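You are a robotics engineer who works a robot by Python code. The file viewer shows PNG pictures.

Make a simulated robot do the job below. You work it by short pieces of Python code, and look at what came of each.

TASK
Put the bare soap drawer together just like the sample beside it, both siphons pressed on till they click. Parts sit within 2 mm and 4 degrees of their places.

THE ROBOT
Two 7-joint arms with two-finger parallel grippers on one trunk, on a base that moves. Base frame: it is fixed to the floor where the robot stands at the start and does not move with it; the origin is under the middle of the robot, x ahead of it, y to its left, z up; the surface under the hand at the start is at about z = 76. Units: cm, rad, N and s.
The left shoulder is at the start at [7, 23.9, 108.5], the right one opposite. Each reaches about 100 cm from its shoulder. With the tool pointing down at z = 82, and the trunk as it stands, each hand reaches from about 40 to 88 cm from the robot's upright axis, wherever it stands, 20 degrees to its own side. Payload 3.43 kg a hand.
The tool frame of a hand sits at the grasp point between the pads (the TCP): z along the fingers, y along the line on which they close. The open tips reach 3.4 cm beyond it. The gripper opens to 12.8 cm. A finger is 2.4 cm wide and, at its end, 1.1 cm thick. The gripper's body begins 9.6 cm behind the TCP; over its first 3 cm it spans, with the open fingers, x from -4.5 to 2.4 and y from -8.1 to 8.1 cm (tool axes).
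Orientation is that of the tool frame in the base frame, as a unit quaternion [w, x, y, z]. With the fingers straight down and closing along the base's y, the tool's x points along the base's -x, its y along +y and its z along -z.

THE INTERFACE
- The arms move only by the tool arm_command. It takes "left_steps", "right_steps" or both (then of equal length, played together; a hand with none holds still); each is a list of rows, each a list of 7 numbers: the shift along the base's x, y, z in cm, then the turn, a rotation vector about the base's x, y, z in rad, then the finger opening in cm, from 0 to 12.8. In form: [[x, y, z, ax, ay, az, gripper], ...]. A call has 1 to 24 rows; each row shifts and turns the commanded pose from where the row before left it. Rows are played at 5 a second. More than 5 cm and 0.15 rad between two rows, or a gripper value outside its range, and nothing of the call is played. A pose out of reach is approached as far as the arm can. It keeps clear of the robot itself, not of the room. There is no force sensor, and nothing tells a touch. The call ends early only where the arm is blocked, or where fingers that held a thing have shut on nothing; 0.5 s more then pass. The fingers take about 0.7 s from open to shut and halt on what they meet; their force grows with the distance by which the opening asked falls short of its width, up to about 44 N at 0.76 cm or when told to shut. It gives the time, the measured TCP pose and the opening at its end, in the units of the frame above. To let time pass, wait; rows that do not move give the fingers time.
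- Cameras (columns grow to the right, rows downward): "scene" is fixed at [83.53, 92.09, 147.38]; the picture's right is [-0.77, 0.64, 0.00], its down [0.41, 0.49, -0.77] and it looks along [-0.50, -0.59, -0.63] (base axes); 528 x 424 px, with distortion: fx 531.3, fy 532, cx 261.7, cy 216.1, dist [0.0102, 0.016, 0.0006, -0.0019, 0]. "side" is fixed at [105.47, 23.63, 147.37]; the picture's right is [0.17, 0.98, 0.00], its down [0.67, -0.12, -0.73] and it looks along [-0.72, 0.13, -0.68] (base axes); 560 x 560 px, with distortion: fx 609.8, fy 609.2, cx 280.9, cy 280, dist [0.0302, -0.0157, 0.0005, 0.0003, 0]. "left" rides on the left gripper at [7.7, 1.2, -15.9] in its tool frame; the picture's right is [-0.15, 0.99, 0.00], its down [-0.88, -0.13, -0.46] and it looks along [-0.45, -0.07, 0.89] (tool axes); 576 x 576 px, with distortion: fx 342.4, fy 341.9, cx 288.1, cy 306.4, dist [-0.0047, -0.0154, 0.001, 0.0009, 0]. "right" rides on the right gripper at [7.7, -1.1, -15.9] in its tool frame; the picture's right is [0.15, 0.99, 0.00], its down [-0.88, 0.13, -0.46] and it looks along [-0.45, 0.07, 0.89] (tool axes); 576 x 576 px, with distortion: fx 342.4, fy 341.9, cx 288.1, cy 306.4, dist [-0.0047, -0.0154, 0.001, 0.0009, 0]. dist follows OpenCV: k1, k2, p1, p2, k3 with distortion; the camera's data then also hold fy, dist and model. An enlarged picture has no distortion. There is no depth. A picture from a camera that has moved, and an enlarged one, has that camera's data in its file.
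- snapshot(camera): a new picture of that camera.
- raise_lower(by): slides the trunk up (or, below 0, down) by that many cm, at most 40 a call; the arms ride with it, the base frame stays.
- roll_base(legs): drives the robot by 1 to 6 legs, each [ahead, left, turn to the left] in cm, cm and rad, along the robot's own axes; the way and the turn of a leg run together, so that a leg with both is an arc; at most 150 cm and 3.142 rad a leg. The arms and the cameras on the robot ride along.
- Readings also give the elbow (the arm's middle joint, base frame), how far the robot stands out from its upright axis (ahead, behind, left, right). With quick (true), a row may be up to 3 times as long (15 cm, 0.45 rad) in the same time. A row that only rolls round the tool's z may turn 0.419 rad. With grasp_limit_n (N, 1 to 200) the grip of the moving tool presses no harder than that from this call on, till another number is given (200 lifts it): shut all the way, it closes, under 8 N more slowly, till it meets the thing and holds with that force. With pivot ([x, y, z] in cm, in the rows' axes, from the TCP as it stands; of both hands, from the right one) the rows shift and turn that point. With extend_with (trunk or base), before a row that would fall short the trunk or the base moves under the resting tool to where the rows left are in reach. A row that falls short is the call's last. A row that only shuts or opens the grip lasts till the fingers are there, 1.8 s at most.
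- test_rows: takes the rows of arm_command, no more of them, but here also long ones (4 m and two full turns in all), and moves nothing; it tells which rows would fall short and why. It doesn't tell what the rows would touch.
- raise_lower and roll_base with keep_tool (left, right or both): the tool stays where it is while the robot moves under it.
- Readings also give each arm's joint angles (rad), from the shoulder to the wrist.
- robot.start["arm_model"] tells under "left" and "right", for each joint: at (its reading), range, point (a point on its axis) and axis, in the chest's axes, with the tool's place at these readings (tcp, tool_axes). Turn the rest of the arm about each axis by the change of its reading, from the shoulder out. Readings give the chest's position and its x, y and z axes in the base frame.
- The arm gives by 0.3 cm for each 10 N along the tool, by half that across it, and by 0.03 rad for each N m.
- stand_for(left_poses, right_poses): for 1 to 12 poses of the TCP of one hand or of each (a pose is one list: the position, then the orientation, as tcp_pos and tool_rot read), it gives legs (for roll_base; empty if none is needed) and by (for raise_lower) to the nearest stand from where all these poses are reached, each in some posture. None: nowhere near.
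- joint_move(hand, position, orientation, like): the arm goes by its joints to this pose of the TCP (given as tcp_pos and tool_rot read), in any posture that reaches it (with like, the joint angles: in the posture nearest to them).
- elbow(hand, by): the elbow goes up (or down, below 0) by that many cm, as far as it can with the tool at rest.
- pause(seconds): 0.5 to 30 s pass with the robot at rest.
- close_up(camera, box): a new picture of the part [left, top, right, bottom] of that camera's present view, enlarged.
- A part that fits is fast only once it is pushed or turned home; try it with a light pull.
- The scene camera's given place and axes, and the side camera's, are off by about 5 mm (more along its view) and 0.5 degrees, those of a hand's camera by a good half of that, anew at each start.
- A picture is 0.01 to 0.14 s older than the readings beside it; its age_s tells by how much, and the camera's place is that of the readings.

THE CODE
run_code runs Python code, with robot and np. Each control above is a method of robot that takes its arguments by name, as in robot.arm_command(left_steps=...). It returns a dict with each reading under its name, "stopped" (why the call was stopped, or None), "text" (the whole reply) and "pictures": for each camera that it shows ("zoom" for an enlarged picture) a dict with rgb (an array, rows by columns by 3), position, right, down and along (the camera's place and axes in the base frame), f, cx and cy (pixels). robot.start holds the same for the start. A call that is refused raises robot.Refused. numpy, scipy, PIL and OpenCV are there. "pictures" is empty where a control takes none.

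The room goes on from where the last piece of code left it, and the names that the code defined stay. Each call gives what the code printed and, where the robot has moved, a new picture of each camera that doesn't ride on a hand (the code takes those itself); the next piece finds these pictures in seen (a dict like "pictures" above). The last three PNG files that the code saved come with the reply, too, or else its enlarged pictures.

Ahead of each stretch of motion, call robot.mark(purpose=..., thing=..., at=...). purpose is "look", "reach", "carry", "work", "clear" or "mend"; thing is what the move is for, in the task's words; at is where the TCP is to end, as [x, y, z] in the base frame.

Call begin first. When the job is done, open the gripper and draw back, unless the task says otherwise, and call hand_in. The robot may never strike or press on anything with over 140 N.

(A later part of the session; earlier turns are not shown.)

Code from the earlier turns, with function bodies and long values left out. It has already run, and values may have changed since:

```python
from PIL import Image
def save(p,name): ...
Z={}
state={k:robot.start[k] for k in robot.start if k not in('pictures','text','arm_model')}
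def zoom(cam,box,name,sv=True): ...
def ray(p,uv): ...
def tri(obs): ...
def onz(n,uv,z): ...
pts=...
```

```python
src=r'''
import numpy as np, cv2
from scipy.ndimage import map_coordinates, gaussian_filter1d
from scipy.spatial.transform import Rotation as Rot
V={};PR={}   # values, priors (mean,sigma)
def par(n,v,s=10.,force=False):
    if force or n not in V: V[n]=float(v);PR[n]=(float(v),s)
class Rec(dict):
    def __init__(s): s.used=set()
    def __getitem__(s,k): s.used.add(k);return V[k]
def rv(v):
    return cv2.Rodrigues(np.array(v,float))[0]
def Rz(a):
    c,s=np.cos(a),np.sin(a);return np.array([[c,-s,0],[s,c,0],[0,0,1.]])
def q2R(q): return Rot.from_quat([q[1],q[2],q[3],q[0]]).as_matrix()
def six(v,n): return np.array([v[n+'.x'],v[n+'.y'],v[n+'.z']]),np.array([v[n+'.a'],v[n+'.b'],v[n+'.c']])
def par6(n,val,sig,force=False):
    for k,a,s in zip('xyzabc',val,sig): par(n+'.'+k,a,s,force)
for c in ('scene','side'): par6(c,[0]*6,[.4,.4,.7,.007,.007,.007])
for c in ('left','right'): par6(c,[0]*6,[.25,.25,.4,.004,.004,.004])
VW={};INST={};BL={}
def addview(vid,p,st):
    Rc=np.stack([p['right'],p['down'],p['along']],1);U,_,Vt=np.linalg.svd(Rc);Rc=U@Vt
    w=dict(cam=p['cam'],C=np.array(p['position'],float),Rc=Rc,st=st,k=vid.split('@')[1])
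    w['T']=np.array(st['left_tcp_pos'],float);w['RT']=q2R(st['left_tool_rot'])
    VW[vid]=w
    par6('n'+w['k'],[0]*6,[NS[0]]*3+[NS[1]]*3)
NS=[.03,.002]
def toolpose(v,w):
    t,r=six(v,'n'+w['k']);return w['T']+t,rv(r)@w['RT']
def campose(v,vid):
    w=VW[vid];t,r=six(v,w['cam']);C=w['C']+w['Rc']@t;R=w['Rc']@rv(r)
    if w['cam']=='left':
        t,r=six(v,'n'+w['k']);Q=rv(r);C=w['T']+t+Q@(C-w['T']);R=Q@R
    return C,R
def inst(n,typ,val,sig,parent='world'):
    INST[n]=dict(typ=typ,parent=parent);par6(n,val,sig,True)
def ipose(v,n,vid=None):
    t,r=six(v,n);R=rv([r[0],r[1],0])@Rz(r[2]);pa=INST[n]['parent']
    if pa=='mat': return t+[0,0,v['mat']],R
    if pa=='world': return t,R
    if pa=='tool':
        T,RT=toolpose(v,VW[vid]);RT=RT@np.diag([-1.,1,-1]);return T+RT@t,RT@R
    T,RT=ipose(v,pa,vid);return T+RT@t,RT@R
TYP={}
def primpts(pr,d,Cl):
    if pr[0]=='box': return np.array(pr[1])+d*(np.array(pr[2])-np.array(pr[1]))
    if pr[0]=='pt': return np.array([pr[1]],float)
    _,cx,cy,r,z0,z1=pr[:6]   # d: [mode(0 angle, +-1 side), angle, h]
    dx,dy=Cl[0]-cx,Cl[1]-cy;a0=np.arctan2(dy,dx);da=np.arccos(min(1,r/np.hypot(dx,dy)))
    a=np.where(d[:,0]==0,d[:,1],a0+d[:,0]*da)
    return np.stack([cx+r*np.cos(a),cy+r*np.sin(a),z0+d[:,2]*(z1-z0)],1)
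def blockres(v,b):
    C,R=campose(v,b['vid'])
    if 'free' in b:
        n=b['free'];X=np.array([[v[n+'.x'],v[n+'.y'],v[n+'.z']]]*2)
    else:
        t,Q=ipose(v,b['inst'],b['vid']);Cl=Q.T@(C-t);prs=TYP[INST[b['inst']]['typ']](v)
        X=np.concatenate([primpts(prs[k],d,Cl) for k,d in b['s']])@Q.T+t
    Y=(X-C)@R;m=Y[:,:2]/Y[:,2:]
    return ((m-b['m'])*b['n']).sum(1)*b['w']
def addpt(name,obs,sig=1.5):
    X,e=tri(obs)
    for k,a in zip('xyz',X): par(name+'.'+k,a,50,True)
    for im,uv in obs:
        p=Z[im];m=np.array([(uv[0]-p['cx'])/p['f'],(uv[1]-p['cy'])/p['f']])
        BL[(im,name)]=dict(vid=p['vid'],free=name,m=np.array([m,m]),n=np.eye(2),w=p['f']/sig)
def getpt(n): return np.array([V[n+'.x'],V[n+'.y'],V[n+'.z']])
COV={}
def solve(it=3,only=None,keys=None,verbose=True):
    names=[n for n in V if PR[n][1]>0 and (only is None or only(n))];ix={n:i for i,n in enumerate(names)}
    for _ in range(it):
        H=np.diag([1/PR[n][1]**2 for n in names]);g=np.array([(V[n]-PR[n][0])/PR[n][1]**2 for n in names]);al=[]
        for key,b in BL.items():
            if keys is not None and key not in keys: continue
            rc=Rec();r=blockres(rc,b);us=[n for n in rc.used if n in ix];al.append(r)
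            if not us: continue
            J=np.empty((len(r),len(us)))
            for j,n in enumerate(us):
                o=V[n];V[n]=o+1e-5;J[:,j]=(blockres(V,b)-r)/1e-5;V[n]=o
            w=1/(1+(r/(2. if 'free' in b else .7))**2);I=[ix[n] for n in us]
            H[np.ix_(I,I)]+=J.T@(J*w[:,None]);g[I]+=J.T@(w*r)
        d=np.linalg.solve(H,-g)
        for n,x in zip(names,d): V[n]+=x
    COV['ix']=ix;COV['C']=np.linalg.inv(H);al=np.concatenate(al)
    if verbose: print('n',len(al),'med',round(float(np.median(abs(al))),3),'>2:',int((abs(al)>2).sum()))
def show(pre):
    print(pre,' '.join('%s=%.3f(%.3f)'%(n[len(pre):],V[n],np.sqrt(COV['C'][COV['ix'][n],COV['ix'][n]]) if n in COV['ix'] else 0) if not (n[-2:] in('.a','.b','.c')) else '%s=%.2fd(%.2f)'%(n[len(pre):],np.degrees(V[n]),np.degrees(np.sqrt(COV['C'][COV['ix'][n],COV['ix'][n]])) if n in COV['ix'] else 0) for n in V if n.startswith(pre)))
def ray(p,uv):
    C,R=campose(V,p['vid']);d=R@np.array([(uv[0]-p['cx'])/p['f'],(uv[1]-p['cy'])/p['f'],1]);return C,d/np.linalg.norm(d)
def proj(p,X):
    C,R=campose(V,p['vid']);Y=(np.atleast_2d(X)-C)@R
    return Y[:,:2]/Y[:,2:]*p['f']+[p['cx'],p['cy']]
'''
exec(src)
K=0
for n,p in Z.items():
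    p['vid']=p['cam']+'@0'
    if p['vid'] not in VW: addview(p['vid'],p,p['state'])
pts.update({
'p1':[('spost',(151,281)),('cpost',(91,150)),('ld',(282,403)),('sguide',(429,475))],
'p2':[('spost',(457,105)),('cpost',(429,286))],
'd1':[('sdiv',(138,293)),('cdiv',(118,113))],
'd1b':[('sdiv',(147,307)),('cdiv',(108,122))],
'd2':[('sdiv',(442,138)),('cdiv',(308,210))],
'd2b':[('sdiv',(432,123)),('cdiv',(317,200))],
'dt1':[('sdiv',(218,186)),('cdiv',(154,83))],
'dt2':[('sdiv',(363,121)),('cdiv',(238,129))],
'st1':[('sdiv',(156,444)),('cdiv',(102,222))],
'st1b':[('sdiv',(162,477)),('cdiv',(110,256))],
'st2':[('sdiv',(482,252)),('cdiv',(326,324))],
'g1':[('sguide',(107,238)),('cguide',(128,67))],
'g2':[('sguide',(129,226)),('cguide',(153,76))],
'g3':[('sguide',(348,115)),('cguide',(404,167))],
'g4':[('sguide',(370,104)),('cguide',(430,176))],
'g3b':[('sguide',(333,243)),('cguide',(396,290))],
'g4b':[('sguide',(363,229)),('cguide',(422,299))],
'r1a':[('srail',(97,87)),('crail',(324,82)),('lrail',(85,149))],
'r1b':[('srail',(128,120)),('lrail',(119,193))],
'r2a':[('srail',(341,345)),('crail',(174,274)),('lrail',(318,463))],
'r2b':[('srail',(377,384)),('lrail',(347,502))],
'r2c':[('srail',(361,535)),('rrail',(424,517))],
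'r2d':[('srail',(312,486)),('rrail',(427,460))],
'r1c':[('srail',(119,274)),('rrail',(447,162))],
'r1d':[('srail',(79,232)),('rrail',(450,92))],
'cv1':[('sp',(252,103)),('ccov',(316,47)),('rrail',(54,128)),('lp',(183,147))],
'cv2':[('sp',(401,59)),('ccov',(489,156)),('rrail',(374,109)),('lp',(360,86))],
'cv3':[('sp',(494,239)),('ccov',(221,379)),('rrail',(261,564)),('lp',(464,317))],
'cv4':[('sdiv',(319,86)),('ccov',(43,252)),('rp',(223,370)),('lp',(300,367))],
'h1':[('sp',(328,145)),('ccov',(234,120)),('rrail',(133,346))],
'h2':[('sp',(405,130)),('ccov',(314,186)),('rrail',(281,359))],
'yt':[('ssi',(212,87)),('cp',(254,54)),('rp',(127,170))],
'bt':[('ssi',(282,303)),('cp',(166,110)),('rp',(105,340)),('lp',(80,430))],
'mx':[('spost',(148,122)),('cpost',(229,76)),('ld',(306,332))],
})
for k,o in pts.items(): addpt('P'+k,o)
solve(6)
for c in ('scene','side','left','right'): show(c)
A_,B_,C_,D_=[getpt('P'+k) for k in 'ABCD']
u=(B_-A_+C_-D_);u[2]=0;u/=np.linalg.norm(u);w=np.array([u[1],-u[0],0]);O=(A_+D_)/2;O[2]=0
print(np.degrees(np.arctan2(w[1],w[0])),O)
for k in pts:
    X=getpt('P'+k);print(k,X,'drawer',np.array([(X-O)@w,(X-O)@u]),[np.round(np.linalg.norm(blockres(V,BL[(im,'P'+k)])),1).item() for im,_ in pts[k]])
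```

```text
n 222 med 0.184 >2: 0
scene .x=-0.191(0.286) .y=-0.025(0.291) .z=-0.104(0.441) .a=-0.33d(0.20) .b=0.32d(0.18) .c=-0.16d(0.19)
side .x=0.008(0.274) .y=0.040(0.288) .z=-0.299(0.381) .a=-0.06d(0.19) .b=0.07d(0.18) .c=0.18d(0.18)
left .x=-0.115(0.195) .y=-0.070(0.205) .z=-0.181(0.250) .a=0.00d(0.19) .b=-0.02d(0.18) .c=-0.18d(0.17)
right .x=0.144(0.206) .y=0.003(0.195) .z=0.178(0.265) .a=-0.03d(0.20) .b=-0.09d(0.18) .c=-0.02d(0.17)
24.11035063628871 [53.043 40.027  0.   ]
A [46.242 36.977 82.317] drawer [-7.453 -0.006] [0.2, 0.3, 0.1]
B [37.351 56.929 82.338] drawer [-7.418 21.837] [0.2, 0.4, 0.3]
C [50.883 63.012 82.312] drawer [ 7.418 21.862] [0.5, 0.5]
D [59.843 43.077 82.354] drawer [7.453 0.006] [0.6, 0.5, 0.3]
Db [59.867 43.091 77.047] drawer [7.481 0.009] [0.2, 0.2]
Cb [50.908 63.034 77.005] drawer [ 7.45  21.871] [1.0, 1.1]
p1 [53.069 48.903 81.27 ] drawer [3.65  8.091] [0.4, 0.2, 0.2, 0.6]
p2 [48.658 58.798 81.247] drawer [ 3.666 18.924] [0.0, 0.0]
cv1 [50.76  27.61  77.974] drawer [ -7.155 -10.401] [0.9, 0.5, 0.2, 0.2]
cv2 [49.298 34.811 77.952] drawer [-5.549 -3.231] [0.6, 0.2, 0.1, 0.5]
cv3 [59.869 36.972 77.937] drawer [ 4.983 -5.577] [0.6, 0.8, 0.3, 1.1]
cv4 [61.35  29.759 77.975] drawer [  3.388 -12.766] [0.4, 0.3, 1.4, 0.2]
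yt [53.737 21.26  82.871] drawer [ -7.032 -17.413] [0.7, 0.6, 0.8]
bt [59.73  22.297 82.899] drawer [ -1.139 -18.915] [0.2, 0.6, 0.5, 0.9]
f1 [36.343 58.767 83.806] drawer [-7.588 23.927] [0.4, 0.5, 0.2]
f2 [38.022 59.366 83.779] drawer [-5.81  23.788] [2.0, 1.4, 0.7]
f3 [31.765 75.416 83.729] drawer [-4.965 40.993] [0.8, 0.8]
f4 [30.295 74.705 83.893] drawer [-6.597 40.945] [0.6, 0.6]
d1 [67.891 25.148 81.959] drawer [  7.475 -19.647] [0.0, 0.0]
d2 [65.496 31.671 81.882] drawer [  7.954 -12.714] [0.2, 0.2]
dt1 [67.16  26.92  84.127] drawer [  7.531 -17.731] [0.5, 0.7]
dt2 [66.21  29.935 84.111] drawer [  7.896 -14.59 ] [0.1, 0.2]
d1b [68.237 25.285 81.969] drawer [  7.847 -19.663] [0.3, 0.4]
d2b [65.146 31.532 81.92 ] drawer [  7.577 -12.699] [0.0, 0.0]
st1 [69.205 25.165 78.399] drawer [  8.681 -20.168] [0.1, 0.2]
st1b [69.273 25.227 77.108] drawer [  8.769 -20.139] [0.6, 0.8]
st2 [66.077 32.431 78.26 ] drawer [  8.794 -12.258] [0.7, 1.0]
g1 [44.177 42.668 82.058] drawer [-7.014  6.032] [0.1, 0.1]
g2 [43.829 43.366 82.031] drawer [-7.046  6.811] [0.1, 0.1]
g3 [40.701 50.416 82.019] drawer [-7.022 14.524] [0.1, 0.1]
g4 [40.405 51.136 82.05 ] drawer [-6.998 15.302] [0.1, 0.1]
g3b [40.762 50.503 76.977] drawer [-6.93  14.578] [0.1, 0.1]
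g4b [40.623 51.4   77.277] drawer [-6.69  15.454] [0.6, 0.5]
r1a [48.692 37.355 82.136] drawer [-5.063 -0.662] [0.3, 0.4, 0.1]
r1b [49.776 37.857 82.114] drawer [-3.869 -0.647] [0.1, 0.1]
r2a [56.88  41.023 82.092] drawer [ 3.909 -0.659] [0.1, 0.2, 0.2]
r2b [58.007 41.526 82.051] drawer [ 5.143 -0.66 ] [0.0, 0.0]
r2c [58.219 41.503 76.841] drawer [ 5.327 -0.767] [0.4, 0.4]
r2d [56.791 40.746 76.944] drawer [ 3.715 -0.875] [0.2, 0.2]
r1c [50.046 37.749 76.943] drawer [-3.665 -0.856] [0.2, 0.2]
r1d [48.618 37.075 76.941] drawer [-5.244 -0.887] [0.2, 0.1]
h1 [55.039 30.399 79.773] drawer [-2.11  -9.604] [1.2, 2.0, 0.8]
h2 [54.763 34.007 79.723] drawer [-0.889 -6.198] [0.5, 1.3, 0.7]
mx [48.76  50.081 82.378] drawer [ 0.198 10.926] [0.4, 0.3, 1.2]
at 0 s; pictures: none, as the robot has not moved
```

```python
src2=r'''
par('mat',76.95,2)
for n,x in dict(W=14.9,L=21.85,H=5.35,t=.25,xm=0.,yc=10.93,p1x=3.65,p1y=8.09,p2x=3.66,p2y=18.92,ph=4.3,pr=.36,pR=.5,g1=6.42,g2=14.92,gg=.5,gt=.3,gd=.35,rx=4.5,rw=1.6,ry0=.87,ry1=.5).items(): par('D.'+n,x,.3)
def drawer(v,sample=False):
    W,L,H,t,xm,yc=[v['D.'+k] for k in('W','L','H','t','xm','yc')];h=W/2
    o=[('box',(-h,0,0),(-h+t,L,H),'rim'),('box',(h-t,0,0),(h,L,H),'rim'),('box',(xm-t/2,0,0),(xm+t/2,L,H),'rim'),
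       ('box',(-h+t,0,0),(h-t,t,H),'rim'),('box',(-h+t,L-t,0),(h-t,L,H),'rim'),('box',(xm+t/2,yc-t/2,0),(h-t,yc+t/2,H),'rim'),
       ('box',(-h,0,0),(h,L,.25),'bot')]
    for k in '12':
        o+=[('cyl',v['D.p'+k+'x'],v['D.p'+k+'y'],v['D.pr'],3.5,v['D.ph'],None if sample else 'top'),('cyl',v['D.p'+k+'x'],v['D.p'+k+'y'],.5,1,3.8,None)]
    gg,gt,gd=v['D.gg'],v['D.gt'],v['D.gd']
    for g in (v['D.g1'],v['D.g2']):
        for y0 in (g-gg/2-gt,g+gg/2):
            o+=[('box',(-h+t,y0,.4),(-h+t+gd,y0+gt,4.4),'dark'),('box',(xm-t/2-gd,y0,.4),(xm-t/2,y0+gt,4.4),'dark')]
    if not sample:
      for s in(-1,1): o+=[('box',(s*v['D.rx']-v['D.rw']/2,-v['D.ry0'],0),(s*v['D.rx']+v['D.rw']/2,-v['D.ry1'],4.5),'rail')]
    return o
TYP['drawer']=drawer;TYP['sdrawer']=lambda v:drawer(v,True)
for n,x in dict(r=.9,R=1.5,h=5.9,fh=.3).items(): par('S.'+n,x,.3)
def siphon(c):
    return lambda v:[('cyl',0,0,v['S.r'],.3,v['S.h']-.3,c+'|side'),('cyl',0,0,v['S.R'],0,v['S.fh'],c+'|ring'),('cyl',0,0,v['S.r']-.3,v['S.h']-.3,v['S.h'],None),('tor',0,0,v['S.r']-v['S.e'],v['S.e'],v['S.h']-v['S.e'],c)]
par('S.e',.3,.1)
TYP['ys']=siphon('yellow');TYP['bs']=siphon('blue')
for n,x in dict(w=6.95,t=.4,h=4.95,tw=3.2,th=7.15,tx=0).items(): par('V.'+n,x,.3)
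TYP['div']=lambda v:[('box',(-v['V.w']/2,-v['V.t']/2,0),(v['V.w']/2,v['V.t']/2,v['V.h']),'orange'),('box',(v['V.tx']-v['V.tw']/2,-v['V.t']/2+.02,v['V.h']),(v['V.tx']+v['V.tw']/2,v['V.t']/2-.02,v['V.th']),'orange')]
TYP['stand']=lambda v:[('box',(-4.1,-1.15,0),(4.1,1.15,1.55),None)]
for n,x in dict(w=7.35,l=10.8,h=1.0,t=.25,hy=2.6,hr=1.05,wx=2.1,wy0=-4.2,wy1=-1.2,fw=3.6,fy=0,ft=.5,fh=2.8).items(): par('K.'+n,x,.4)
def cover(v):
    w,l,h,t=[v['K.'+k] for k in 'wlht']
    return [('box',(-w/2,-l/2,h-t),(w/2,l/2,h),'lblue'),('box',(-v['K.fw']/2,v['K.fy']-v['K.ft']/2,h),(v['K.fw']/2,v['K.fy']+v['K.ft']/2,v['K.fh']),None)]
TYP['cov']=cover
for n,x in dict(w=17.2,t=1.75,h=6.85).items(): par('F.'+n,x,.3)
TYP['front']=lambda v:[('box',(-v['F.w']/2,-v['F.t']/2,0),(v['F.w']/2,v['F.t']/2,v['F.h']),'green'),('box',(-4.5,-2.3,1),(4.5,-.8,3.5),None)]
_pp=primpts
def primpts(pr,d,Cl):
    if pr[0]!='tor': return _pp(pr,d,Cl)
    _,cx,cy,r,e,z=pr[:6];a=d[:,1];rad=np.stack([np.cos(a),np.sin(a),0*a],1);X=np.array([cx,cy,z])+r*rad
    vv=Cl-X;p=(vv*rad).sum(1);q=vv[:,2];n=rad*q[:,None]+np.array([0,0,1.])*(-p)[:,None];n/=np.linalg.norm(n,axis=1)[:,None]
    return X+e*n
def hits(pr,O,D,tmax):
    # rays O+t*D, t in (0,tmax)
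    with np.errstate(all='ignore'):
        if pr[0]=='box':
            a=(np.array(pr[1])-O)/D;b=(np.array(pr[2])-O)/D;t0=np.minimum(a,b).max(1);t1=np.maximum(a,b).min(1)
        elif pr[0]=='cyl':
            _,cx,cy,r,z0,z1=pr[:6];o=O[:2]-[cx,cy];A=(D[:,:2]**2).sum(1);B=D[:,:2]@o;q=B*B-A*(o@o-r*r);s=np.sqrt(np.maximum(q,0))
            a=(z0-O[2])/D[:,2];b=(z1-O[2])/D[:,2];t0=np.maximum((-B-s)/A,np.minimum(a,b));t1=np.minimum((-B+s)/A,np.maximum(a,b))
        else: return np.zeros(len(D),bool)
    return (t0<t1)&(t1>0)&(t0<tmax)
def gripper(o):
    g=[('box',(-4.5,-12,-14),(2.6,12,-9.4))]
    for s in(-1,1):
        for (z0,z1,th,x) in[(-9.6,-3,2.8,1.4),(-3,1,2.1,1.35),(1,3.5,1.5,1.3)]:
            y=sorted([s*(o/2-.05),s*(o/2+th)]);g.append(('box',(-x,y[0],z0),(x,y[1],z1)))
    return g
def score(c,I):
    R,G,B=I[...,0],I[...,1],I[...,2];S=R+G+B+30
    if c=='yellow': return ((R+G)/2-B)/S*3
    if c=='orange': return (R-(G+B)/2)/S*3
    if c=='blue': return (B-R)/S*3
    if c=='lblue': return (B-R)/S*6
    if c=='green': return (G-R)/S*6
def measure(im,name,rng,vis=None):
    p=Z[im];vid=p['vid'];w=VW[vid];C,R=campose(V,vid);t,Q=ipose(V,name,vid);Cl=Q.T@(C-t);prs=TYP[INST[name]['typ']](V)
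    I=p['rgb'].astype(np.float32);Hh,Ww=I.shape[:2];sc=p['f']/np.linalg.norm(Cl);N=int(max(5,min(45,rng*sc)));step=max(.12,14/sc)
    occ=[]
    for n in w['insts']:
        tt,QQ=ipose(V,n,vid);occ.append((n,tt,QQ,TYP[INST[n]['typ']](V)))
    T,RT=toolpose(V,w);g=gripper(w['st']['left_opening'])
    if w['cam']!='left': g[0]=('box',(-5.5,-8.5,-30),(5.5,8.5,-9.4));g.append(('box',(0,-4,-22),(11,5,-12)))
    occ.append(('g',T,RT,g))
    S=[];M=[];NN=[]
    for k,pr in enumerate(prs):
        mode=pr[-1]
        if mode is None: continue
        ds=[];tans=[];outs=[]
        if pr[0]=='box':
            lo,hi=np.array(pr[1],float),np.array(pr[2],float)
            for ax in range(3):
                a,b=[i for i in range(3) if i!=ax];ln=hi[ax]-lo[ax]
                if ln<.6: continue
                for sa in(0,1):
                    for sb in(0,1):
                        fa=Cl[a]>hi[a] if sa else Cl[a]<lo[a];fb=Cl[b]>hi[b] if sb else Cl[b]<lo[b]
                        out=np.zeros(3);out[a]=2*sa-1;out[b]=2*sb-1
                        if mode=='rim':
                            if ax==2 or not sb: continue
                            out[2]=0
                        elif fa==fb: continue
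                        if mode=='bot' and (ax==2 or sb): continue
                        if mode in('dark','rail') and ax!=2: continue
                        n=max(2,int((ln-.4)/step));d=np.zeros((n,3));d[:,ax]=np.linspace(.2/ln,1-.2/ln,n);d[:,a]=sa;d[:,b]=sb
                        ds.append(d);tans.append(np.tile(np.eye(3)[ax],(n,1)));outs.append(np.tile(out,(n,1)))
        else:
            r=pr[3];n=max(14,int(6.28*r/step*1.5));a=np.arange(n)*2*np.pi/n;rad=np.stack([np.cos(a),np.sin(a),0*a],1);tg=np.stack([-np.sin(a),np.cos(a),0*a],1)
            near=rad[:,:2]@(Cl[:2]-pr[1:3])>r
            if mode=='top': ds.append(np.stack([0*a,a,0*a+1],1));tans.append(tg);outs.append(rad)
            elif pr[0]=='tor': ds.append(np.stack([0*a,a,0*a],1)[~near]);tans.append(tg[~near]);outs.append(rad[~near])
            elif mode.endswith('ring'): ds.append(np.stack([0*a,a,1.*~near],1));tans.append(tg);outs.append(rad)
            else:
                n=max(3,int((pr[5]-pr[4])/step))
                for s in(-1,1):
                    d=np.stack([np.full(n,s),np.zeros(n),np.linspace(.03,.97,n)],1);ds.append(d);tans.append(np.tile([0,0,1.],(n,1)))
                    o=primpts(pr,d,Cl)-[pr[1],pr[2],0];o[:,2]=0;outs.append(o)
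        if not ds: continue
        d=np.concatenate(ds);tg=np.concatenate(tans)@Q.T;out=np.concatenate(outs)@Q.T;X=primpts(pr,d,Cl)@Q.T+t
        uv=proj(p,X);t2=proj(p,X+.01*tg)-uv;t2/=np.linalg.norm(t2,axis=1)[:,None];n2=np.stack([-t2[:,1],t2[:,0]],1)
        n2*=np.sign(((proj(p,X+.01*out)-uv)*n2).sum(1))[:,None]
        ok=((X-C)@R[:,2]>1)
        for s in(-1,1):
            e=uv+s*(N+4)*n2;ok&=(e[:,0]>1)&(e[:,0]<Ww-2)&(e[:,1]>1)&(e[:,1]<Hh-2)
        if not ok.any(): continue
        d,X,uv,n2=d[ok],X[ok],uv[ok],n2[ok];ok=np.ones(len(d),bool);n3=n2@R[:,:2].T;col=mode.split('|')[0];iscol=col in('yellow','orange','blue','lblue','green')
        for off in(-.1,0,.1):
            D=X+off*n3-C;L=np.linalg.norm(D,axis=1);D/=L[:,None]
            for n,tt,QQ,pp in occ:
                O=QQ.T@(C-tt);DD=D@QQ
                for j,q in enumerate(pp):
                    if n==name and j==k: continue
                    if n==name and iscol:
                        if off>0: ok&=~hits(q,O,DD,1e3)
                    else: ok&=~hits(q,O,DD,L-(.45 if n==name else .05))
        if not ok.any(): continue
        d,uv,n2=d[ok],uv[ok],n2[ok];s=np.arange(-N-4,N+4.01,.5);G=uv[:,None]+s[None,:,None]*n2[:,None]
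        pf=cv2.remap(I,G[...,0].astype(np.float32),G[...,1].astype(np.float32),cv2.INTER_LINEAR)
        if iscol: f=score(col,pf);th=.02
        else: f=pf.mean(2)*(-1 if mode=='dark' else 1);th=2.2
        gr=-gaussian_filter1d(f,2.,axis=1,order=1)*2;gw=gr*np.exp(-.5*(s/N)**2);gw[:,:8]=-9;gw[:,-8:]=-9;i=gw.argmax(1);ar=np.arange(len(i))
        ok=(gr[ar,i]>th)&(i>8)&(i<len(s)-9)
        if iscol:
            dc=pf[ar,i-7]-pf[ar,i+7];ok&=(np.linalg.norm(dc,axis=1)>18)&(f[ar,i-7]>.2);f=(pf*dc[:,None]).sum(2);gr=-gaussian_filter1d(f,2.,axis=1,order=1)
        g2=np.where(abs(np.arange(len(s))[None]-i[:,None])<=4,gr,-1e9);i=g2.argmax(1)
        a,b,c=gr[ar,i-1],gr[ar,i],gr[ar,i+1];ss=s[i]+.5*np.clip(.5*(a-c)/(a-2*b+c-1e-9),-1,1)
        if not ok.any(): continue
        m=(uv+ss[:,None]*n2)[ok];S.append((k,d[ok]));M.append(m);NN.append(n2[ok])
    BL.pop((im,name),None)
    if S:
        m=np.concatenate(M);BL[(im,name)]=dict(vid=vid,inst=name,s=S,m=(m-[p['cx'],p['cy']])/p['f'],n=np.concatenate(NN),w=p['f']/2.)
def fit(ims,names=None,rngs=(.3,.15,.08),only=None,local=False):
    for rg in rngs:
        keys=set()
        for im in ims:
            for n in VW[Z[im]['vid']]['insts']:
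                if names is None or n in names: measure(im,n,rg);keys.add((im,n))
        solve(3,only,keys if local else None,verbose=rg==rngs[-1])
def overlay(im,fn=None,extra=()):
    p=Z[im];I=cv2.resize(p['rgb'],None,fx=1.5,fy=1.5);vid=p['vid'];C,R=campose(V,vid)
    def P_(X): return np.clip((proj(p,X)+.5)*1.5-.5,-1e4,1e4)
    def ln(a,b,c): cv2.line(I,tuple(int(x) for x in a*16),tuple(int(x) for x in b*16),c,1,cv2.LINE_AA,4)
    for n in list(VW[vid]['insts'])+list(extra):
        t,Q=ipose(V,n,vid)
        for pr in TYP[INST[n]['typ']](V):
            if pr[0]=='box':
                d=np.array([[i&1,i>>1&1,i>>2] for i in range(8)],float);X=primpts(pr,d,None)@Q.T+t
                if ((X-C)@R[:,2]).min()<1: continue
                uv=P_(X)
                for i in range(8):
                    for b in(1,2,4):
                        if not i&b and (pr[-1]!='rim' or i>=4): ln(uv[i],uv[i|b],(255,0,255))
            elif pr[0]=='cyl':
                a=np.linspace(0,6.2832,33)
                for h in(0,1):
                    X=primpts(pr,np.stack([0*a,a,0*a+h],1),Q.T@(C-t))@Q.T+t
                    if ((X-C)@R[:,2]).min()<1: continue
                    uv=P_(X)
                    for i in range(32): ln(uv[i],uv[i+1],(255,0,255))
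        b=BL.get((im,n))
        if b:
            r=blockres(V,b)
            for m,e in zip((b['m']*p['f']+[p['cx'],p['cy']]+.5)*1.5-.5,r): cv2.circle(I,(int(round(m[0])),int(round(m[1]))),2,(0,255,0) if abs(e)<.8 else (255,0,0),-1)
    Image.fromarray(I).save(fn or 'o_'+im+'.png')
'''
exec(src2)
d2r=np.radians
FL=[2,2,0,0,0,.2];CY=[2,2,0,0,0,0]
inst('dr','drawer',[O[0],O[1],0,0,0,d2r(24.11)],FL,'mat')
inst('y0','ys',[53.74,21.26,0,0,0,0],CY,'mat');inst('b0','bs',[59.73,22.3,0,0,0,0],CY,'mat')
c=sum(getpt('P'+k) for k in('d1','d2','d1b','d2b'))/4;e=getpt('Pd2')+getpt('Pd2b')-getpt('Pd1')-getpt('Pd1b');a=np.arctan2(e[1],e[0])
inst('v0','div',[c[0],c[1],0,0,0,a],[2,2,0,.02,.02,.2],'mat');inst('st','stand',[c[0],c[1],0,0,0,a],[0]*6,'mat')
c=sum(getpt('Pcv'+k) for k in'1234')/4;e=getpt('Pcv1')+getpt('Pcv4')-getpt('Pcv2')-getpt('Pcv3')
inst('k0','cov',[c[0],c[1],0,0,0,np.arctan2(e[1],e[0])],FL,'mat')
c=sum(getpt('Pf'+k) for k in'1234')/4;e=getpt('Pf3')+getpt('Pf4')-getpt('Pf1')-getpt('Pf2')
inst('f0','front',[c[0],c[1],0,0,0,np.arctan2(e[1],e[0])],FL,'mat')
cur=['dr','y0','b0','v0','st','k0','f0']
for w_ in VW.values(): w_['insts']=list(cur)
import time;t0=time.time()
fit(list(Z),rngs=(.2,.12,.08));print(time.time()-t0)
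for c in ('scene','side','left','right','mat','D.','S.','V.','K.','F.','dr','y0','b0','v0','k0','f0'): show(c)
overlay('sd');overlay('sp');overlay('lf')
```

```text
n 4581 med 0.089 >2: 20
3.5698840618133545
scene .x=-0.371(0.216) .y=0.008(0.213) .z=-0.151(0.338) .a=-0.36d(0.05) .b=0.50d(0.10) .c=-0.25d(0.09)
side .x=0.071(0.197) .y=0.046(0.213) .z=-0.249(0.299) .a=-0.07d(0.05) .b=0.09d(0.10) .c=0.13d(0.09)
left .x=-0.254(0.171) .y=-0.053(0.178) .z=-0.179(0.216) .a=0.12d(0.11) .b=0.24d(0.12) .c=-0.05d(0.14)
right .x=0.294(0.181) .y=-0.026(0.175) .z=0.124(0.216) .a=-0.05d(0.11) .b=-0.19d(0.11) .c=-0.11d(0.12)
mat =76.894(0.260)
D. W=14.973(0.060) L=21.959(0.088) H=5.405(0.025) t=0.287(0.003) xm=0.001(0.004) yc=10.980(0.044) p1x=3.664(0.020) p1y=8.139(0.034) p2x=3.669(0.023) p2y=18.977(0.077) ph=4.330(0.027) pr=0.388(0.006) pR=0.500(0.300) g1=6.494(0.027) g2=14.988(0.061) gg=0.476(0.020) gt=0.305(0.016) gd=0.506(0.020) rx=4.492(0.019) rw=1.614(0.028) ry0=0.805(0.017) ry1=0.403(0.020)
S. r=0.896(0.006) R=1.486(0.010) h=5.965(0.071) fh=0.315(0.036) e=0.295(0.091)
V. w=6.971(0.063) t=0.384(0.073) h=4.972(0.078) tw=3.153(0.060) th=7.114(0.077) tx=-0.003(0.026)
K. w=7.306(0.034) l=10.796(0.048) h=0.997(0.020) t=0.403(0.038) hy=2.600(0.400) hr=1.050(0.400) wx=2.100(0.400) wy0=-4.200(0.400) wy1=-1.200(0.400) fw=3.600(0.400) fy=0.000(0.400) ft=0.500(0.400) fh=2.800(0.400)
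F. w=17.174(0.074) t=1.812(0.018) h=6.930(0.040)
dr .x=53.035(0.167) .y=40.078(0.159) .z=0.000(0.000) .a=0.00d(0.00) .b=0.00d(0.00) .c=24.17d(0.13)
y0 .x=53.734(0.171) .y=21.373(0.161) .z=0.000(0.000) .a=0.00d(0.00) .b=0.00d(0.00) .c=0.00d(0.00)
b0 .x=59.728(0.173) .y=22.377(0.160) .z=0.000(0.000) .a=0.00d(0.00) .b=0.00d(0.00) .c=0.00d(0.00)
v0 .x=66.656(0.181) .y=28.509(0.158) .z=0.000(0.000) .a=-0.02d(0.34) .b=-0.08d(0.36) .c=113.24d(0.28)
k0 .x=55.256(0.169) .y=32.374(0.156) .z=0.000(0.000) .a=0.00d(0.00) .b=0.00d(0.00) .c=-78.50d(0.14)
f0 .x=34.061(0.192) .y=67.138(0.218) .z=0.000(0.000) .a=0.00d(0.00) .b=0.00d(0.00) .c=111.26d(0.14)
at 0 s; pictures: o_sd.png, o_sp.png, o_lf.png
```

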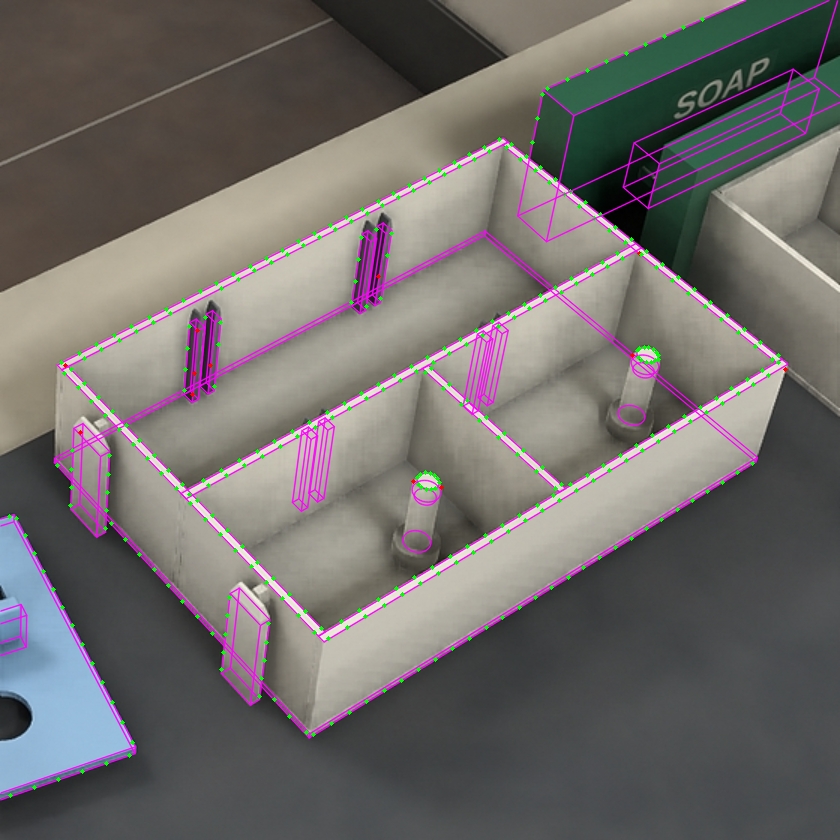

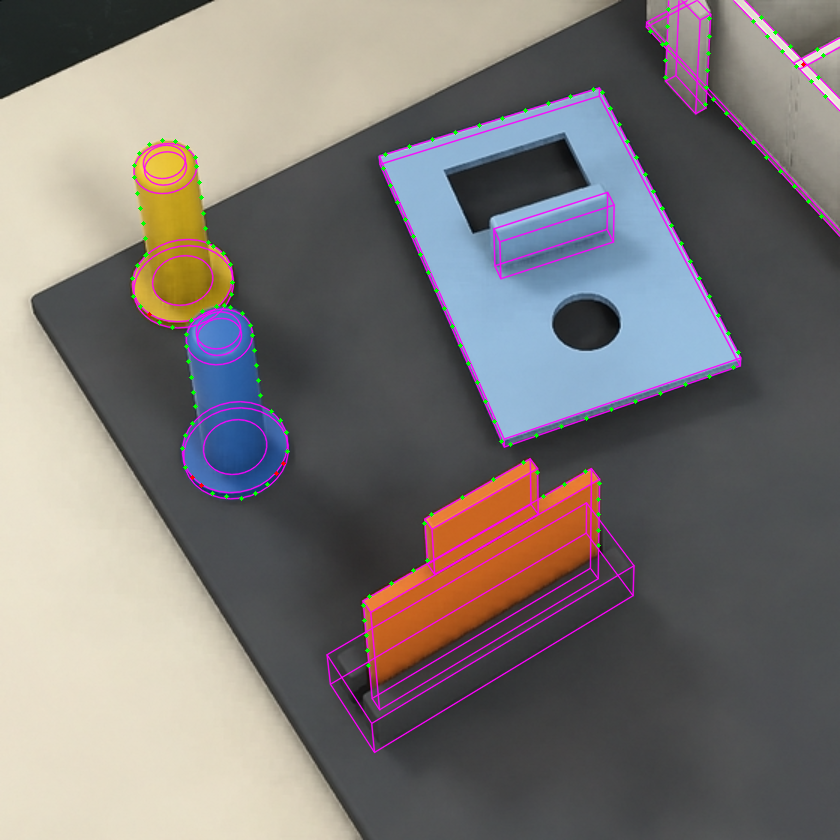

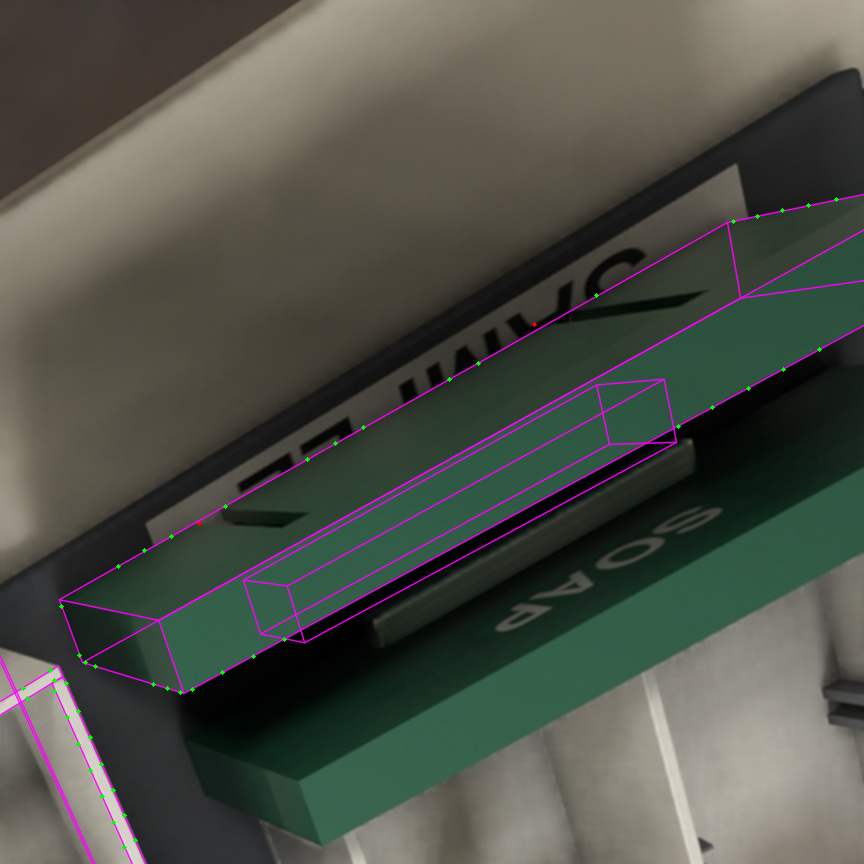

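```python
a1,_=tri([('sf',(222,274)),('cf',(107,183))]);a2,_=tri([('sf',(447,157)),('cf',(424,307))]);print(a1,a2)
c=(a1+a2)/2;e=a1-a2
inst('sm','sdrawer',[c[0],c[1],0,0,0,np.arctan2(e[1],e[0])],FL,'mat')
inst('sy','ys',[3.67,8.14,1.3,0,0,0],[.01,.01,1,0,0,0],'sm');inst('sb','bs',[3.67,18.98,1.3,0,0,0],[.01,.01,1,0,0,0],'sm')
inst('sv','div',[-3.67,15,.3,0,0,0],[.1,.1,.3,0,0,0],'sm')
inst('sk','cov',[3.67,16.4,4.7,0,0,0],[.2,.2,.2,0,0,0],'sm')
inst('sF','front',[0,-.95,0,0,0,0],[.2,.2,.2,0,0,0],'sm')
cur+=['sm','sy','sb','sv','sk','sF']
for w_ in VW.values(): w_['insts']=list(cur)
def zoom(cam,box,name,sv=True):
    r=robot.close_up(camera=cam,box=[int(b) for b in box])
    p=dict(r['pictures']['zoom']); p['cam']=cam; p['vid']='%s@%d'%(cam,K)
    if p['vid'] not in VW: addview(p['vid'],p,dict(state))
    VW[p['vid']]['insts']=list(cur)
    Z[name]=p
    if sv: save(p,name+'.png')
    return p
zoom('side',[467,260,560,353],'ss1',0);zoom('scene',[315,354,403,424],'cs1',0);zoom('left',[480,240,576,336],'ls3',0)
fit(list(Z),rngs=(.35,.2,.1))
for c in ('mat','D.','S.','K.','F.','sm','sy','sb','sv','sk','sF'): show(c)
overlay('ss1');overlay('ls2');overlay('ls')
```

```text
[41.725 64.1   82.261] [35.918 77.777 82.356]
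n 5996 med 0.095 >2: 39
mat =76.883(0.211)
D. W=14.986(0.021) L=21.979(0.031) H=5.402(0.012) t=0.289(0.003) xm=-0.000(0.003) yc=10.986(0.016) p1x=3.669(0.014) p1y=8.144(0.016) p2x=3.672(0.018) p2y=18.989(0.031) ph=4.333(0.019) pr=0.388(0.006) pR=0.500(0.300) g1=6.496(0.011) g2=14.997(0.022) gg=0.479(0.017) gt=0.300(0.012) gd=0.513(0.011) rx=4.496(0.009) rw=1.615(0.028) ry0=0.805(0.017) ry1=0.401(0.019)
S. r=0.895(0.004) R=1.491(0.007) h=5.963(0.060) fh=0.285(0.030) e=0.301(0.081)
K. w=7.316(0.020) l=10.806(0.026) h=0.983(0.018) t=0.400(0.038) hy=2.600(0.400) hr=1.050(0.400) wx=2.100(0.400) wy0=-4.200(0.400) wy1=-1.200(0.400) fw=3.600(0.400) fy=0.000(0.400) ft=0.500(0.400) fh=2.800(0.400)
F. w=17.187(0.032) t=1.809(0.014) h=6.947(0.024)
sm .x=38.727(0.182) .y=70.934(0.168) .z=0.000(0.000) .a=0.00d(0.00) .b=0.00d(0.00) .c=-66.77d(0.13)
sy .x=3.672(0.007) .y=8.138(0.009) .z=1.188(0.022) .a=0.00d(0.00) .b=0.00d(0.00) .c=0.00d(0.00)
sb .x=3.670(0.010) .y=18.980(0.010) .z=1.300(1.000) .a=0.00d(0.00) .b=0.00d(0.00) .c=0.00d(0.00)
sv .x=-3.687(0.069) .y=15.029(0.078) .z=0.390(0.109) .a=0.00d(0.00) .b=0.00d(0.00) .c=0.00d(0.00)
sk .x=3.672(0.014) .y=16.400(0.027) .z=4.809(0.029) .a=0.00d(0.00) .b=0.00d(0.00) .c=0.00d(0.00)
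sF .x=0.003(0.013) .y=-0.957(0.012) .z=0.089(0.022) .a=0.00d(0.00) .b=0.00d(0.00) .c=0.00d(0.00)
at 0 s; pictures: o_ss1.png, o_ls2.png, o_ls.png
```

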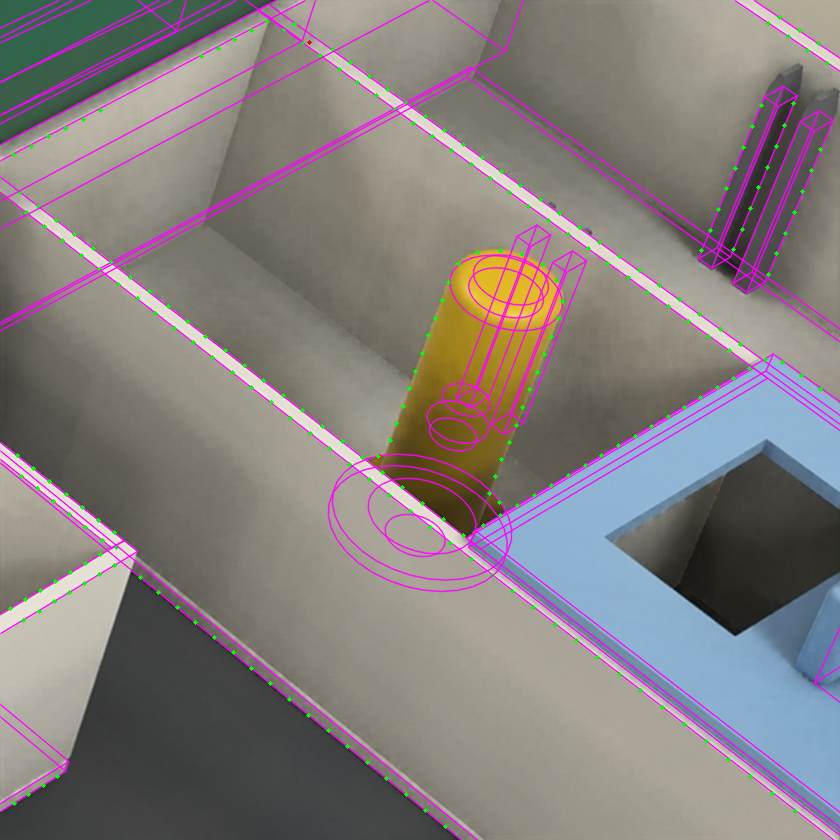

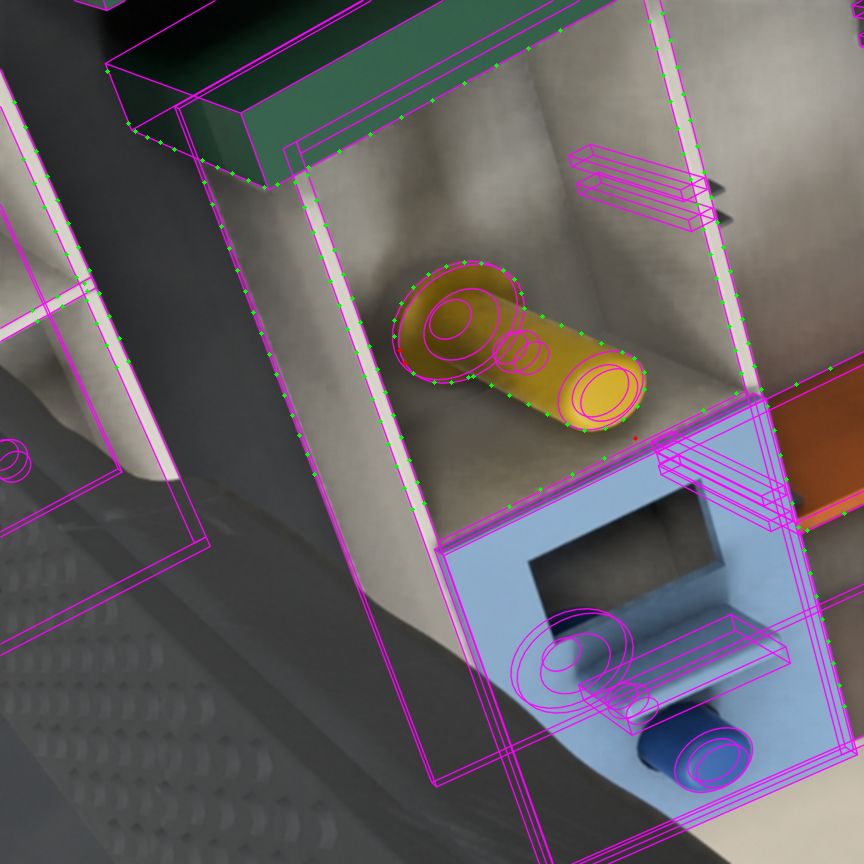

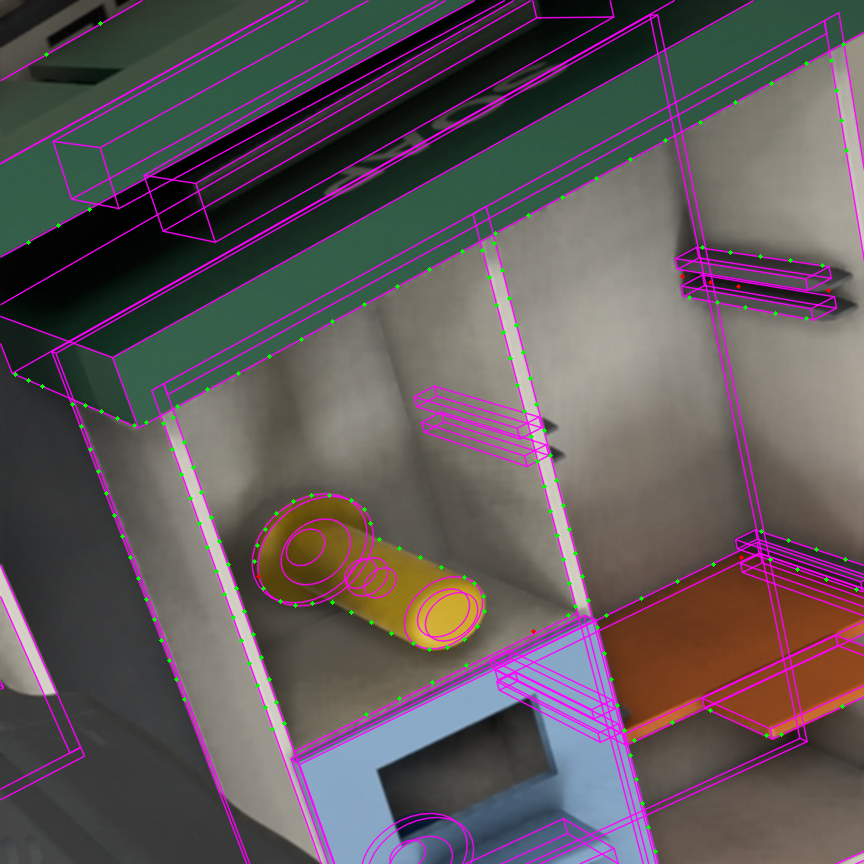

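```python
zoom('side',[260,50,420,200],'fg1');zoom('scene',[225,70,345,195],'fg2');zoom('left',[130,200,450,380],'fg3')
RD=np.diag([-1.,1,-1])
def Rpsi(deg): return Rz(np.radians(deg))@RD
CMD={'p':np.array(state['left_tcp_pos'],float),'R':q2R(state['left_tool_rot']),'g':12.8}
def mkrows(wps,R1=None,g1=None,vmax=3.5,rot=(0,1),gr=(0,1),n=None,round_=2.0):
    p0=CMD['p'];R0=CMD['R'];R1=R0 if R1 is None else R1;g1=CMD['g'] if g1 is None else g1
    W=[p0]+[np.array(x,float) for x in wps];pl=[W[0]]
    for i in range(1,len(W)-1):
        a,b,c=W[i-1],W[i],W[i+1];la,lc=np.linalg.norm(a-b),np.linalg.norm(c-b)
        s=b+(a-b)/la*min(round_,la/2);e=b+(c-b)/lc*min(round_,lc/2)
        for t in np.linspace(0,1,9): pl.append((1-t)**2*s+2*t*(1-t)*b+t*t*e)
    pl.append(W[-1]);pl=np.array(pl);s=np.r_[0,np.cumsum(np.linalg.norm(np.diff(pl,axis=0),axis=1))]
    dr=Rot.from_matrix(R1@R0.T).as_rotvec()
    if n is None: n=int(min(24,max(2,np.ceil(1.3*s[-1]/vmax),np.ceil(1.3*np.linalg.norm(dr)/(rot[1]-rot[0])/.135))))
    tt=(np.arange(n)+.5)/n;vv=np.minimum(1,np.minimum(tt,1-tt)/.22);f=np.r_[0,np.cumsum(vv)]/vv.sum()
    X=np.stack([np.interp(f*s[-1],s,pl[:,k]) for k in range(3)],1)
    fr=np.clip((f-rot[0])/(rot[1]-rot[0]),0,1);fg=np.clip((f-gr[0])/(gr[1]-gr[0]),0,1)
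    rows=[[*map(float,X[i+1]-X[i]),*map(float,dr*(fr[i+1]-fr[i])),float(CMD['g']+(g1-CMD['g'])*fg[i+1])] for i in range(n)]
    return rows
def upd(r):
    global K
    K+=1
    for k in r:
        if k not in('pictures','text'): state[k]=r[k]
def play(rows,**kw):
    r=robot.arm_command(left_steps=rows,**kw);upd(r)
    for x in rows:
        CMD['p']=CMD['p']+x[:3];CMD['R']=rv(x[3:6])@CMD['R'];CMD['g']=x[6]
    e=np.degrees(Rot.from_matrix(q2R(state['left_tool_rot'])@CMD['R'].T).as_rotvec())
    print('t',state['time'],'stopped',r['stopped'],'tcp',state['left_tcp_pos'],'-cmd',np.array(state['left_tcp_pos'])-CMD['p'],'rot err deg',e,'open',state['left_opening'],'q',state['left_joint angles'],'elbow',state['left_elbow'])
    return r
y=ipose(V,'y0')[0]
rows=mkrows([[y[0],y[1],92]],Rpsi(-65.8),4.0)
n=len(rows);print(n)
tt=(np.arange(n)+.5)/n;vv=np.clip(np.minimum(tt/.1,(.75-tt)/.25),0,1);vv/=vv.sum()
rrows=[[-6*a,-22*a,0,0,0,0,12.8] for a in vv.tolist()]
print(robot.test_rows(left_steps=rows,right_steps=rrows)['text'])
```

```text
12
every row is in reach
at 0 s; pictures: scene, side, fg1.png, fg2.png, fg3.png
```

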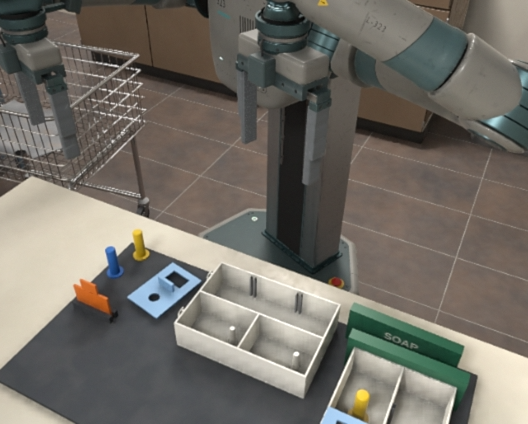

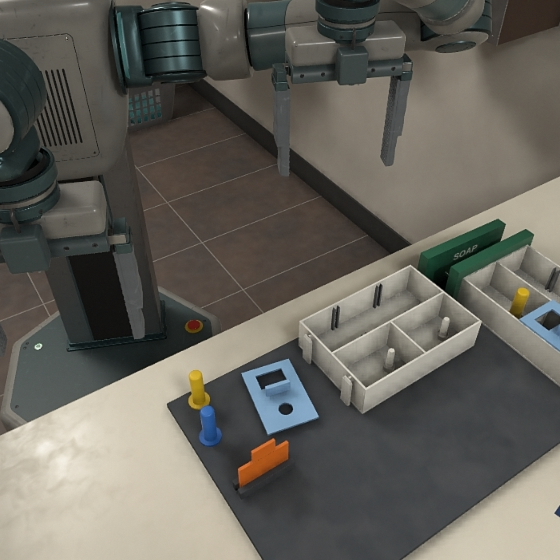

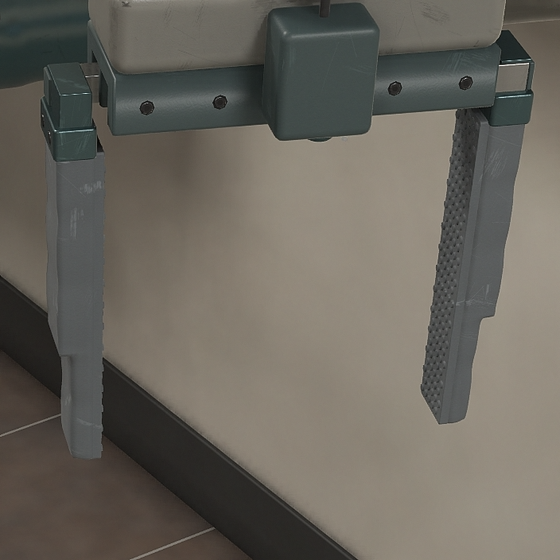

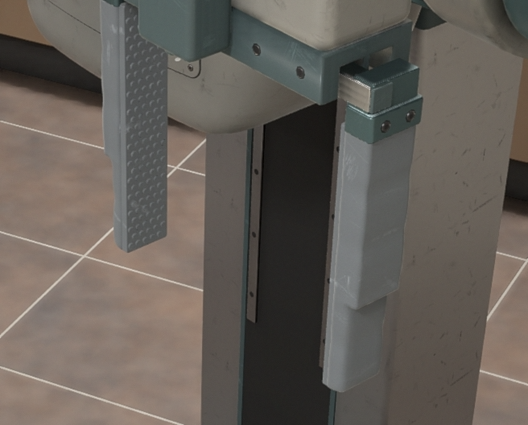

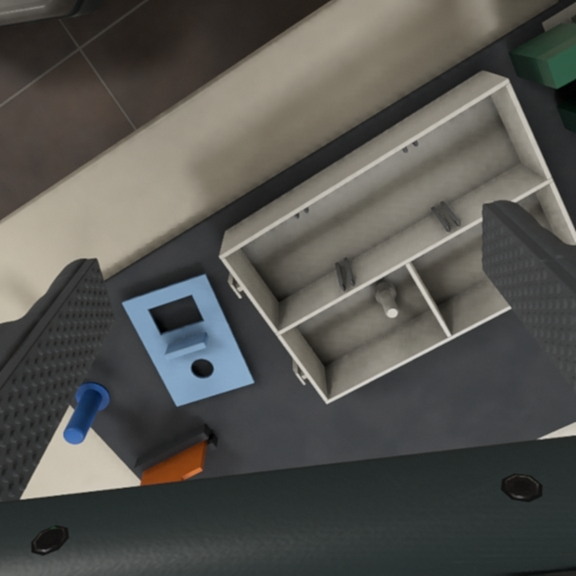

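```python
rows=mkrows([[y[0],y[1],95],[y[0],y[1],90]],Rpsi(-65.8),4.0,rot=(0,.9),round_=5)
n=len(rows)
tt=(np.arange(n)+.5)/n;vv=np.clip(np.minimum(tt/.1,(.75-tt)/.25),0,1);vv/=vv.sum()
rrows=[[-6*a,-22*a,0,0,0,0,12.8] for a in vv.tolist()]
robot.mark(purpose='reach',thing='yellow siphon',at=[float(y[0]),float(y[1]),83.9])
r=play(rows,right_steps=rrows);print(r['text']);print(r['pictures'].keys())
CAMS={'scene':(528,424),'side':(560,560),'left':(576,576)}
FULL={}
def look(cam,X,size,name,sv=False):
    # enlarged picture, about `size` cm wide, round the point X
    vid='%s@%d'%(cam,K)
    if vid not in FULL:
        p=dict(robot.snapshot(camera=cam)['pictures'][cam]);p['cam']=cam;p['vid']=vid;FULL[vid]=p
        if vid not in VW: addview(vid,p,dict(state))
    p=FULL[vid];uv=proj(p,X)[0];C,R=campose(V,vid);Wd,Ht=CAMS[cam]
    s=min(Wd,max(Wd/6,size*p['f']/((np.array(X)-C)@R[:,2])));sh=s*Ht/Wd
    l=np.clip(uv[0]-s/2,0,Wd-s);t=np.clip(uv[1]-sh/2,0,Ht-sh)
    name='%s%d'%(name,K);zoom(cam,[l,t,l+s,t+sh],name,sv);return name
def at(n,x=(0,0,0)):
    t,Q=ipose(V,n,'left@%d'%K);return t+Q@np.array(x,float)
ims=[look('left',at('y0',(0,0,3)),9,'ly'),look('left',at('k0',(0,0,1)),14,'lk'),look('left',at('dr',(0,1,5)),20,'ld')]
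save(FULL['left@%d'%K],'l.png')
fit(ims,rngs=(.4,.2,.08))
for c in ('left','n0','n1','mat','dr','y0'): show(c)
overlay(ims[0]);overlay(ims[1])
```

```text
t 4.1 stopped None tcp [53.66, 21.31, 90.12] -cmd [-0.073 -0.081  0.12 ] rot err deg [-0.221 -0.13   0.04 ] open 3.88 q [1.644, 0.792, -1.511, 2.028, 1.663, -1.642, 0.093] elbow [39.32, 52.09, 111.09]
time: 4.1
left_tcp_pos: [53.66, 21.31, 90.12]
left_tool_rot: [0.002, 0.543, 0.84, -0.001]
left_opening: 3.88
left_joint angles: [1.644, 0.792, -1.511, 2.028, 1.663, -1.642, 0.093]
left_elbow: [39.32, 52.09, 111.09]
right_tcp_pos: [54.01, -12.54, 102.89]
right_tool_rot: [0.0, 0.0, 1.0, 0.0]
right_opening: 12.76
right_joint angles: [1.836, 0.559, -1.421, 1.868, -1.269, 1.777, -1.784]
right_elbow: [43.74, -44.19, 118.75]
left joints allow a turn about the tool's z of: [2.967, -2.967]
right joints allow a turn about the tool's z of: [5.236, -1.222]
trunk travel left (down, up): [-56.5, 37.5]
robot x, y, heading: [-0.09, 0.12, 0.0]
stands out: [60.6, 29.9, 59.3, 51.0]
chest position: [0.49, 0.05, 108.59]
chest axes: [[1.0, 0.0, -0.0042], [0.0, 1.0, -0.0004], [0.0042, 0.0004, 1.0]]
dict_keys([])
n 6238 med 0.095 >2: 38
left .x=-0.313(0.062) .y=-0.088(0.110) .z=-0.196(0.182) .a=0.13d(0.09) .b=0.30d(0.10) .c=-0.04d(0.12)
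n0 .x=-0.001(0.030) .y=-0.004(0.030) .z=0.017(0.026) .a=0.06d(0.09) .b=-0.00d(0.09) .c=0.03d(0.08)
n1 .x=-0.001(0.030) .y=0.002(0.030) .z=-0.017(0.026) .a=0.03d(0.10) .b=-0.01d(0.09) .c=0.02d(0.08)
mat =76.912(0.208)
dr .x=53.004(0.064) .y=40.071(0.066) .z=0.000(0.000) .a=0.00d(0.00) .b=0.00d(0.00) .c=24.19d(0.12)
y0 .x=53.702(0.053) .y=21.362(0.063) .z=0.000(0.000) .a=0.00d(0.00) .b=0.00d(0.00) .c=0.00d(0.00)
at 4 s; pictures: scene, side, l.png, o_ly1.png, o_lk1.png
```

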